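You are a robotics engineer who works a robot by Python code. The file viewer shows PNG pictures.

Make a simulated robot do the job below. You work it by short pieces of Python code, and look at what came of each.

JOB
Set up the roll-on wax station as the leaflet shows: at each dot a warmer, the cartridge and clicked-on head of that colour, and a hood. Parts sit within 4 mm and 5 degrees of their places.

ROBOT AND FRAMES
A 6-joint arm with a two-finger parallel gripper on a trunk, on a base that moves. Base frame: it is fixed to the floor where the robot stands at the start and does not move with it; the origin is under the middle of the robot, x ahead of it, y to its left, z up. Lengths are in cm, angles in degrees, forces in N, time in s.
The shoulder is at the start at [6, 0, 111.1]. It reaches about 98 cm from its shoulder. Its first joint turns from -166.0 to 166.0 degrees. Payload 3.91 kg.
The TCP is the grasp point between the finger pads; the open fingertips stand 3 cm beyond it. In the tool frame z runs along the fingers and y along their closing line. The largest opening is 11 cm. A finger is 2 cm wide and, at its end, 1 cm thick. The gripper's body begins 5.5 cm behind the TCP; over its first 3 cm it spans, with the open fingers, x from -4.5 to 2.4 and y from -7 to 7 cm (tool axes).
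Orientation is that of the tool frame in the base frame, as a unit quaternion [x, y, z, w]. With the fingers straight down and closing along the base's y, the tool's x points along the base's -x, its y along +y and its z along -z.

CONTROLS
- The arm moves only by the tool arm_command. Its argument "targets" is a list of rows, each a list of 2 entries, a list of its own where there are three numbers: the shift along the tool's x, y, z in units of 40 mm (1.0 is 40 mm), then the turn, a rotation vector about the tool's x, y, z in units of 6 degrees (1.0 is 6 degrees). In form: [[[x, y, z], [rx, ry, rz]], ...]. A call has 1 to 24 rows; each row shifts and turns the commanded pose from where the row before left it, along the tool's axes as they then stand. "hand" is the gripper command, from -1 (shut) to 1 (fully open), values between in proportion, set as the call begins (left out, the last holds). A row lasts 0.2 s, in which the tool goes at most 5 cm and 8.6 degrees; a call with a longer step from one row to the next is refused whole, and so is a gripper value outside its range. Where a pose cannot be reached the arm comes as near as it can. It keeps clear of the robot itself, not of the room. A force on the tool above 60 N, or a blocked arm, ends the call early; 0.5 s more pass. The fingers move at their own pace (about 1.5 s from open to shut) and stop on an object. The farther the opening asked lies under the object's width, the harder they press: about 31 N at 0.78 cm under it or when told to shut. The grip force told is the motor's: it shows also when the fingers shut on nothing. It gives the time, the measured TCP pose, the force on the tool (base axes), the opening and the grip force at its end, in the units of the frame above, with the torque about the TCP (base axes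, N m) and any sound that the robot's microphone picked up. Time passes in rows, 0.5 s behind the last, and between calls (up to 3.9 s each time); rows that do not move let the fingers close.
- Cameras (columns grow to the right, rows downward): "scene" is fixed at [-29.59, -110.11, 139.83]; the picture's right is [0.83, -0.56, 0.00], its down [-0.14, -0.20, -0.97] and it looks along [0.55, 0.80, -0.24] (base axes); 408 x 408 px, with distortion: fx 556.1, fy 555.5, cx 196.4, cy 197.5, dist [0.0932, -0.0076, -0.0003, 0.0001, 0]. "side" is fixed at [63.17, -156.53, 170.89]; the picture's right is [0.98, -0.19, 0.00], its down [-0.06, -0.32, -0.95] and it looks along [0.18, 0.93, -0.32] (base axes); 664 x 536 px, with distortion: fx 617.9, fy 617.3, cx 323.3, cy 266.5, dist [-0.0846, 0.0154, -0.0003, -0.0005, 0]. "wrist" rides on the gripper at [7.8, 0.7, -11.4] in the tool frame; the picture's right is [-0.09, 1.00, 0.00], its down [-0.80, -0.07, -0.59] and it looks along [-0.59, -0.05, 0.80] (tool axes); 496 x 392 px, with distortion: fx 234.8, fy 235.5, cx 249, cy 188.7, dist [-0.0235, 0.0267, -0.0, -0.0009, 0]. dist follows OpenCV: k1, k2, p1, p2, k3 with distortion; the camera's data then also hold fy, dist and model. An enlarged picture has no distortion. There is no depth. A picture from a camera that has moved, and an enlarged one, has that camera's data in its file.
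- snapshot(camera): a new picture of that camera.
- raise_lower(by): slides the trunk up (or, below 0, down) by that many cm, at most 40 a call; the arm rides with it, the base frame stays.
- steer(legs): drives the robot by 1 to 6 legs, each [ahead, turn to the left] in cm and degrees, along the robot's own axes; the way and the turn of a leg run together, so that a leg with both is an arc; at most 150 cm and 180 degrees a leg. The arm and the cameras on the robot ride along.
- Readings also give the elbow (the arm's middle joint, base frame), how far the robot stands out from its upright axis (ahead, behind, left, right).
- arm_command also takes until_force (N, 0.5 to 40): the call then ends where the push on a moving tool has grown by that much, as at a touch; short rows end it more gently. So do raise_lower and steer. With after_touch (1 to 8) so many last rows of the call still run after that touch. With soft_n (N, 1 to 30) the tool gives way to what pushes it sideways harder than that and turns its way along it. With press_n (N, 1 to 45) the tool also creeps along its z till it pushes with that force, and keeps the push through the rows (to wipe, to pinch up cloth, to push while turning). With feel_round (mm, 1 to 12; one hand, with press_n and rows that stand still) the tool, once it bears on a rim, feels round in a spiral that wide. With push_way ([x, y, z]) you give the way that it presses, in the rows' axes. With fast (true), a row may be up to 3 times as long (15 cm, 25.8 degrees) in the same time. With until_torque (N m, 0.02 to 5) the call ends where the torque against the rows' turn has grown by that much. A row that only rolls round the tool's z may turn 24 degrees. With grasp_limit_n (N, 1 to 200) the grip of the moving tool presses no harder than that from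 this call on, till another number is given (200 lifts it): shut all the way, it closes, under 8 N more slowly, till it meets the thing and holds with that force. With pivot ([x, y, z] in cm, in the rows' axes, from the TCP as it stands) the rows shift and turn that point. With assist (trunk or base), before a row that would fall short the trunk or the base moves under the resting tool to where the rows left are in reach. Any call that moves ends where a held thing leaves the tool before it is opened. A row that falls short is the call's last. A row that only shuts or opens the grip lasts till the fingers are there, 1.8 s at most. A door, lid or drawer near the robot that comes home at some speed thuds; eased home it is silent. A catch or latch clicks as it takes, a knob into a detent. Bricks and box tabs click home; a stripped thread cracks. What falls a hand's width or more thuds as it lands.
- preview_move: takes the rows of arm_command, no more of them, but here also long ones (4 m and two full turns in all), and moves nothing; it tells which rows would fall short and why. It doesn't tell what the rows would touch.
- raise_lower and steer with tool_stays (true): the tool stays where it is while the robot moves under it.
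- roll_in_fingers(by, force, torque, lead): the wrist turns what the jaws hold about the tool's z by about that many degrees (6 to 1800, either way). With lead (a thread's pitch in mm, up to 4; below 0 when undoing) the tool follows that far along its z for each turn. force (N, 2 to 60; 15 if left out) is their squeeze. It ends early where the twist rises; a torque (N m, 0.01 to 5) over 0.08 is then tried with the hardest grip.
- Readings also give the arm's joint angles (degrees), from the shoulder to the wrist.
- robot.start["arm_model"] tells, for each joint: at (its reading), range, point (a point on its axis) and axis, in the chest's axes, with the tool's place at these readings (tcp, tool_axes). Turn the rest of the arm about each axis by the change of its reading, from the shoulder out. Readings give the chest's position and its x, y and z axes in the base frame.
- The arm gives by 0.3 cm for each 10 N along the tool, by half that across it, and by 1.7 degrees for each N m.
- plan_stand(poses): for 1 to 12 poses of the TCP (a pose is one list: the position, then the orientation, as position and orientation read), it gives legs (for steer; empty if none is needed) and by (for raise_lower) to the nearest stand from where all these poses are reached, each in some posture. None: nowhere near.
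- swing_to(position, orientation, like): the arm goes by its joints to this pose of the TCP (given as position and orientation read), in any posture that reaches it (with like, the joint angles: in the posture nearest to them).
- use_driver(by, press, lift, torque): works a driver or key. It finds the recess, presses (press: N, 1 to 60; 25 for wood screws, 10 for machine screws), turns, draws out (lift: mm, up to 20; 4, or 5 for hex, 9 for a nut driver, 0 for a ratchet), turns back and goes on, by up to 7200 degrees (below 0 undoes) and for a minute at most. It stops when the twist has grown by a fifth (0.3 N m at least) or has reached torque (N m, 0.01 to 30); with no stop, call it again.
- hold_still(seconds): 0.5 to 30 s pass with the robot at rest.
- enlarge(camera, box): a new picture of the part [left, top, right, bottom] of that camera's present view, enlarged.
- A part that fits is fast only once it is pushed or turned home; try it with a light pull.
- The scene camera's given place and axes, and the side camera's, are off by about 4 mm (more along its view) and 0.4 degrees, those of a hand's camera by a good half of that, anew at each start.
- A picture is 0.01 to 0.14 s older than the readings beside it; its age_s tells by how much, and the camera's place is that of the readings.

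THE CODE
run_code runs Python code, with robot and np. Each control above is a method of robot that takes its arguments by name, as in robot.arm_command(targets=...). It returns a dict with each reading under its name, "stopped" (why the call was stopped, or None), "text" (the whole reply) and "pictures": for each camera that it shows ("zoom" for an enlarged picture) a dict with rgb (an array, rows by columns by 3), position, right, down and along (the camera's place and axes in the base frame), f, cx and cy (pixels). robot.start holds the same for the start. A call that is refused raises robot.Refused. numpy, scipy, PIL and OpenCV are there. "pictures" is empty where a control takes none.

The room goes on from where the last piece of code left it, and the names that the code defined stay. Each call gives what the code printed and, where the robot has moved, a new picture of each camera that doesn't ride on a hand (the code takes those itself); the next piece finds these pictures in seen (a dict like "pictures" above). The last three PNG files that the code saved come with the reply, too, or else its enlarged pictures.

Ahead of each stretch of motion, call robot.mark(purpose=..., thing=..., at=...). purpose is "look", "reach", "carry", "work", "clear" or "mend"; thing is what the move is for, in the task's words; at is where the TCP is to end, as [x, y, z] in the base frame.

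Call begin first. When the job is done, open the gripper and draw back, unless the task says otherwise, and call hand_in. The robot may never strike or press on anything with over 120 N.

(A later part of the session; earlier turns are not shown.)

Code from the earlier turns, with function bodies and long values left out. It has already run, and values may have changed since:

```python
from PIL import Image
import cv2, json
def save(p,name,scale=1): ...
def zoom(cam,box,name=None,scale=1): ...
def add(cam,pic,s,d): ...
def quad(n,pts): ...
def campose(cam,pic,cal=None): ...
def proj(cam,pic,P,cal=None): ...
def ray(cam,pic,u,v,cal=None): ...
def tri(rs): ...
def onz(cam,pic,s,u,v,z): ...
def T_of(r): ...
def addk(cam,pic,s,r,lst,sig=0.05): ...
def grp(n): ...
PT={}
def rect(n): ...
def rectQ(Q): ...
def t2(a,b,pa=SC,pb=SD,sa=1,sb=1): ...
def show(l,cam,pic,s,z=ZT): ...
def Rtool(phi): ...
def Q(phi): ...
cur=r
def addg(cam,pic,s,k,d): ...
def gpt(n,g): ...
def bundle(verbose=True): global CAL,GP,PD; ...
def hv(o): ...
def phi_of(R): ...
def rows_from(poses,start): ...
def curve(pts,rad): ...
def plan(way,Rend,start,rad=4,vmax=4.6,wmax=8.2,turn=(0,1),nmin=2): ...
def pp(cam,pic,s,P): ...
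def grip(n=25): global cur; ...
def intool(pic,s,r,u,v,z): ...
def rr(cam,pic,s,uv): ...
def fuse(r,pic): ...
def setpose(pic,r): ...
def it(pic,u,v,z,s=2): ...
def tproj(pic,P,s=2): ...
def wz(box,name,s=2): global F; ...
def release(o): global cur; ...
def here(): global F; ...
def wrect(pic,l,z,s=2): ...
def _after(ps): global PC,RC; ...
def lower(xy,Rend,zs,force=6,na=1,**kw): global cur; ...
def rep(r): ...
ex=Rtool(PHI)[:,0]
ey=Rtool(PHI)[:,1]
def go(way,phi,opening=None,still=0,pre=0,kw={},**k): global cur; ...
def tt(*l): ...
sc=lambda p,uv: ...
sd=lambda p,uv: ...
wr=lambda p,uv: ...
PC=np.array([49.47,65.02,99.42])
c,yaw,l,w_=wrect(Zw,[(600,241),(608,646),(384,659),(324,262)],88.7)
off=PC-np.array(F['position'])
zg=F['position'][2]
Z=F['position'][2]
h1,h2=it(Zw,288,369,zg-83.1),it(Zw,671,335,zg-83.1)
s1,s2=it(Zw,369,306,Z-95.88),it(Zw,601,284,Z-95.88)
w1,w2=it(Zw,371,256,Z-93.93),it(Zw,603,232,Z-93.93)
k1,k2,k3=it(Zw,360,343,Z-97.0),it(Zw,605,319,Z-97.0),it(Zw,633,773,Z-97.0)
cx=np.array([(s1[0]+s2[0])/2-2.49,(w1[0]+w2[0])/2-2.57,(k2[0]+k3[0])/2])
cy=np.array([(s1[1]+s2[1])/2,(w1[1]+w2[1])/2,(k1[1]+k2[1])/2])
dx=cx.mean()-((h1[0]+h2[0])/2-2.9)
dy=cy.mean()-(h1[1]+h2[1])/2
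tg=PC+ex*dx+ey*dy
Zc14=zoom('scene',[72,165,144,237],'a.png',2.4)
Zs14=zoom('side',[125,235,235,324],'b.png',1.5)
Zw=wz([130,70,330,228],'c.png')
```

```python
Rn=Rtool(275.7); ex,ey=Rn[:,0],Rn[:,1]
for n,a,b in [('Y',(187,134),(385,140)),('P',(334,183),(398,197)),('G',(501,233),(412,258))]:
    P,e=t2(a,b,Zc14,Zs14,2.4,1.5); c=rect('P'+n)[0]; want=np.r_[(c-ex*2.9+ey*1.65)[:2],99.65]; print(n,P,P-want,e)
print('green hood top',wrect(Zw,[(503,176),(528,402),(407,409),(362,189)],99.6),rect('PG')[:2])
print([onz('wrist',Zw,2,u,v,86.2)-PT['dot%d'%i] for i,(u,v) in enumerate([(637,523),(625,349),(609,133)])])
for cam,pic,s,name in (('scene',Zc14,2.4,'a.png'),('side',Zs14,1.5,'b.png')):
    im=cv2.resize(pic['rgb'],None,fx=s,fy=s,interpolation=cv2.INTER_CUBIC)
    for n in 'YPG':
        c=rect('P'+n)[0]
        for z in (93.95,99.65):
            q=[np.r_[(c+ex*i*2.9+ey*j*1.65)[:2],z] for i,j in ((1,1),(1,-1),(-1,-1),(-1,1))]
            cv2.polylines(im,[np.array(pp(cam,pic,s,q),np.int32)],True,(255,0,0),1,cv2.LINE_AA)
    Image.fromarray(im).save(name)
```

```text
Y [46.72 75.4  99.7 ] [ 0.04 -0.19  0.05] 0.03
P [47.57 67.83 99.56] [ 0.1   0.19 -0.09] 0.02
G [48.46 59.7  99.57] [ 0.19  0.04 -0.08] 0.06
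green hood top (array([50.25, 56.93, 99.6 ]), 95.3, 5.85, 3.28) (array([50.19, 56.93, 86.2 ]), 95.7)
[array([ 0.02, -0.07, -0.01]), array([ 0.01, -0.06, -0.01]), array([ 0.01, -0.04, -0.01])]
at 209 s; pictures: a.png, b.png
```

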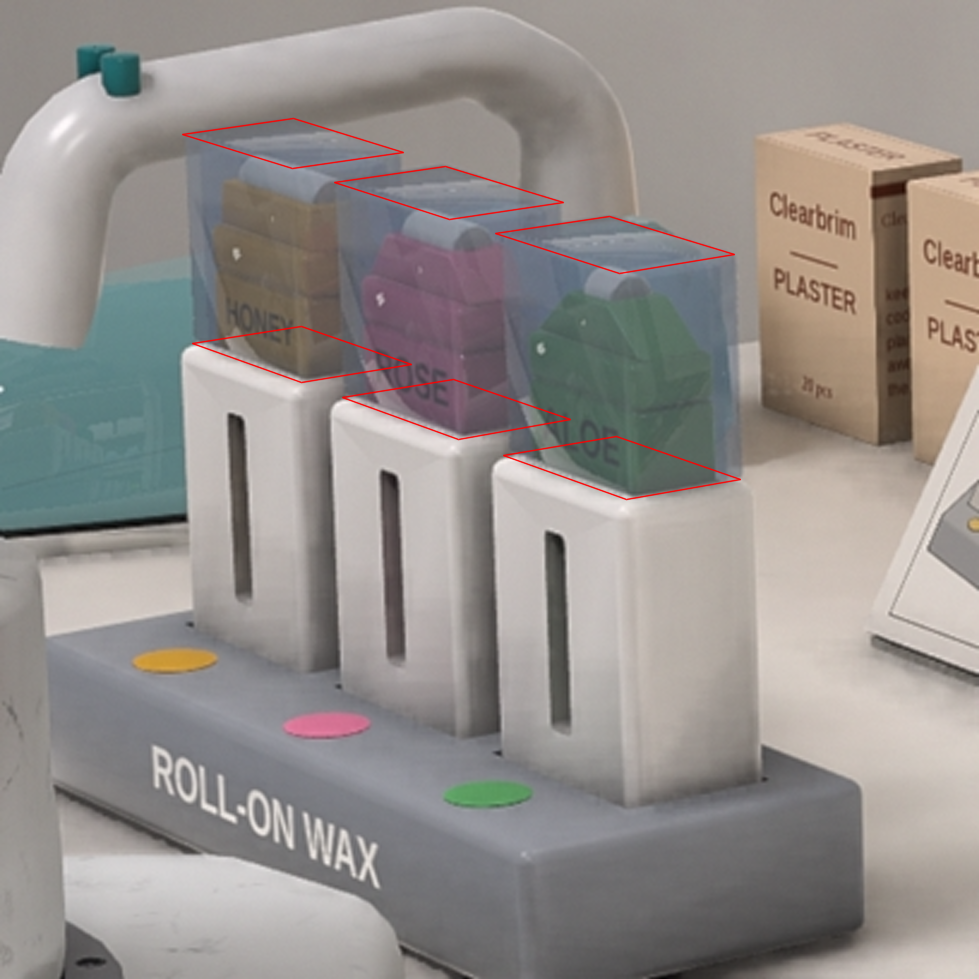

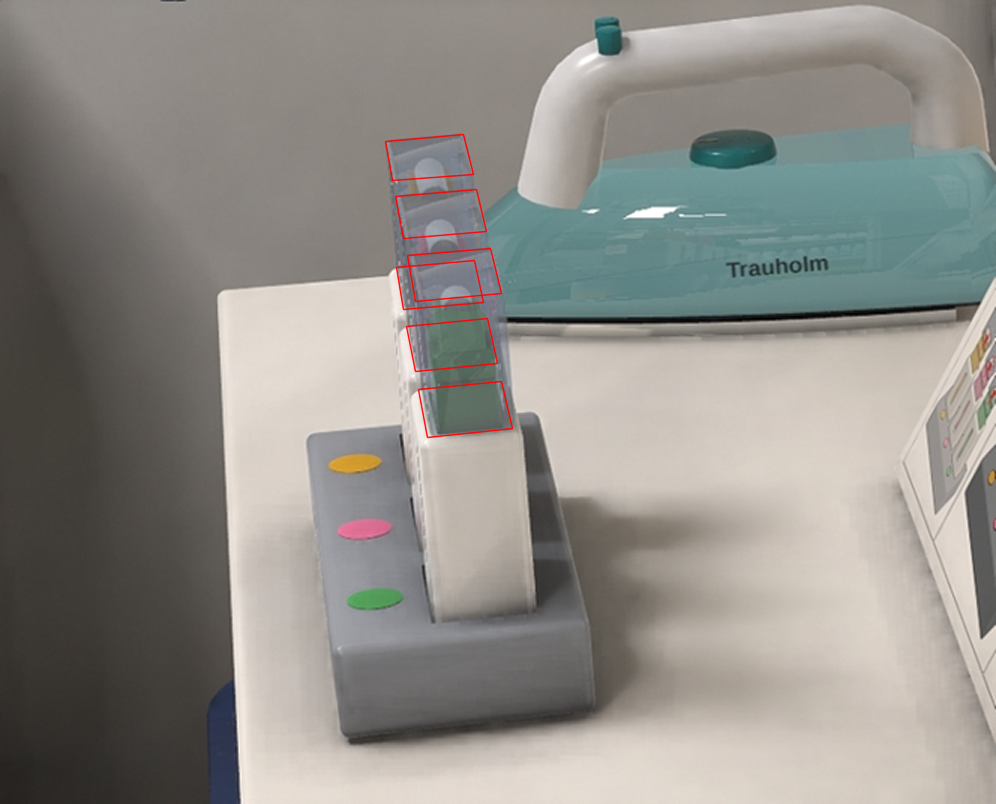

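Request:
hand_in()

```text
Handed in.
```

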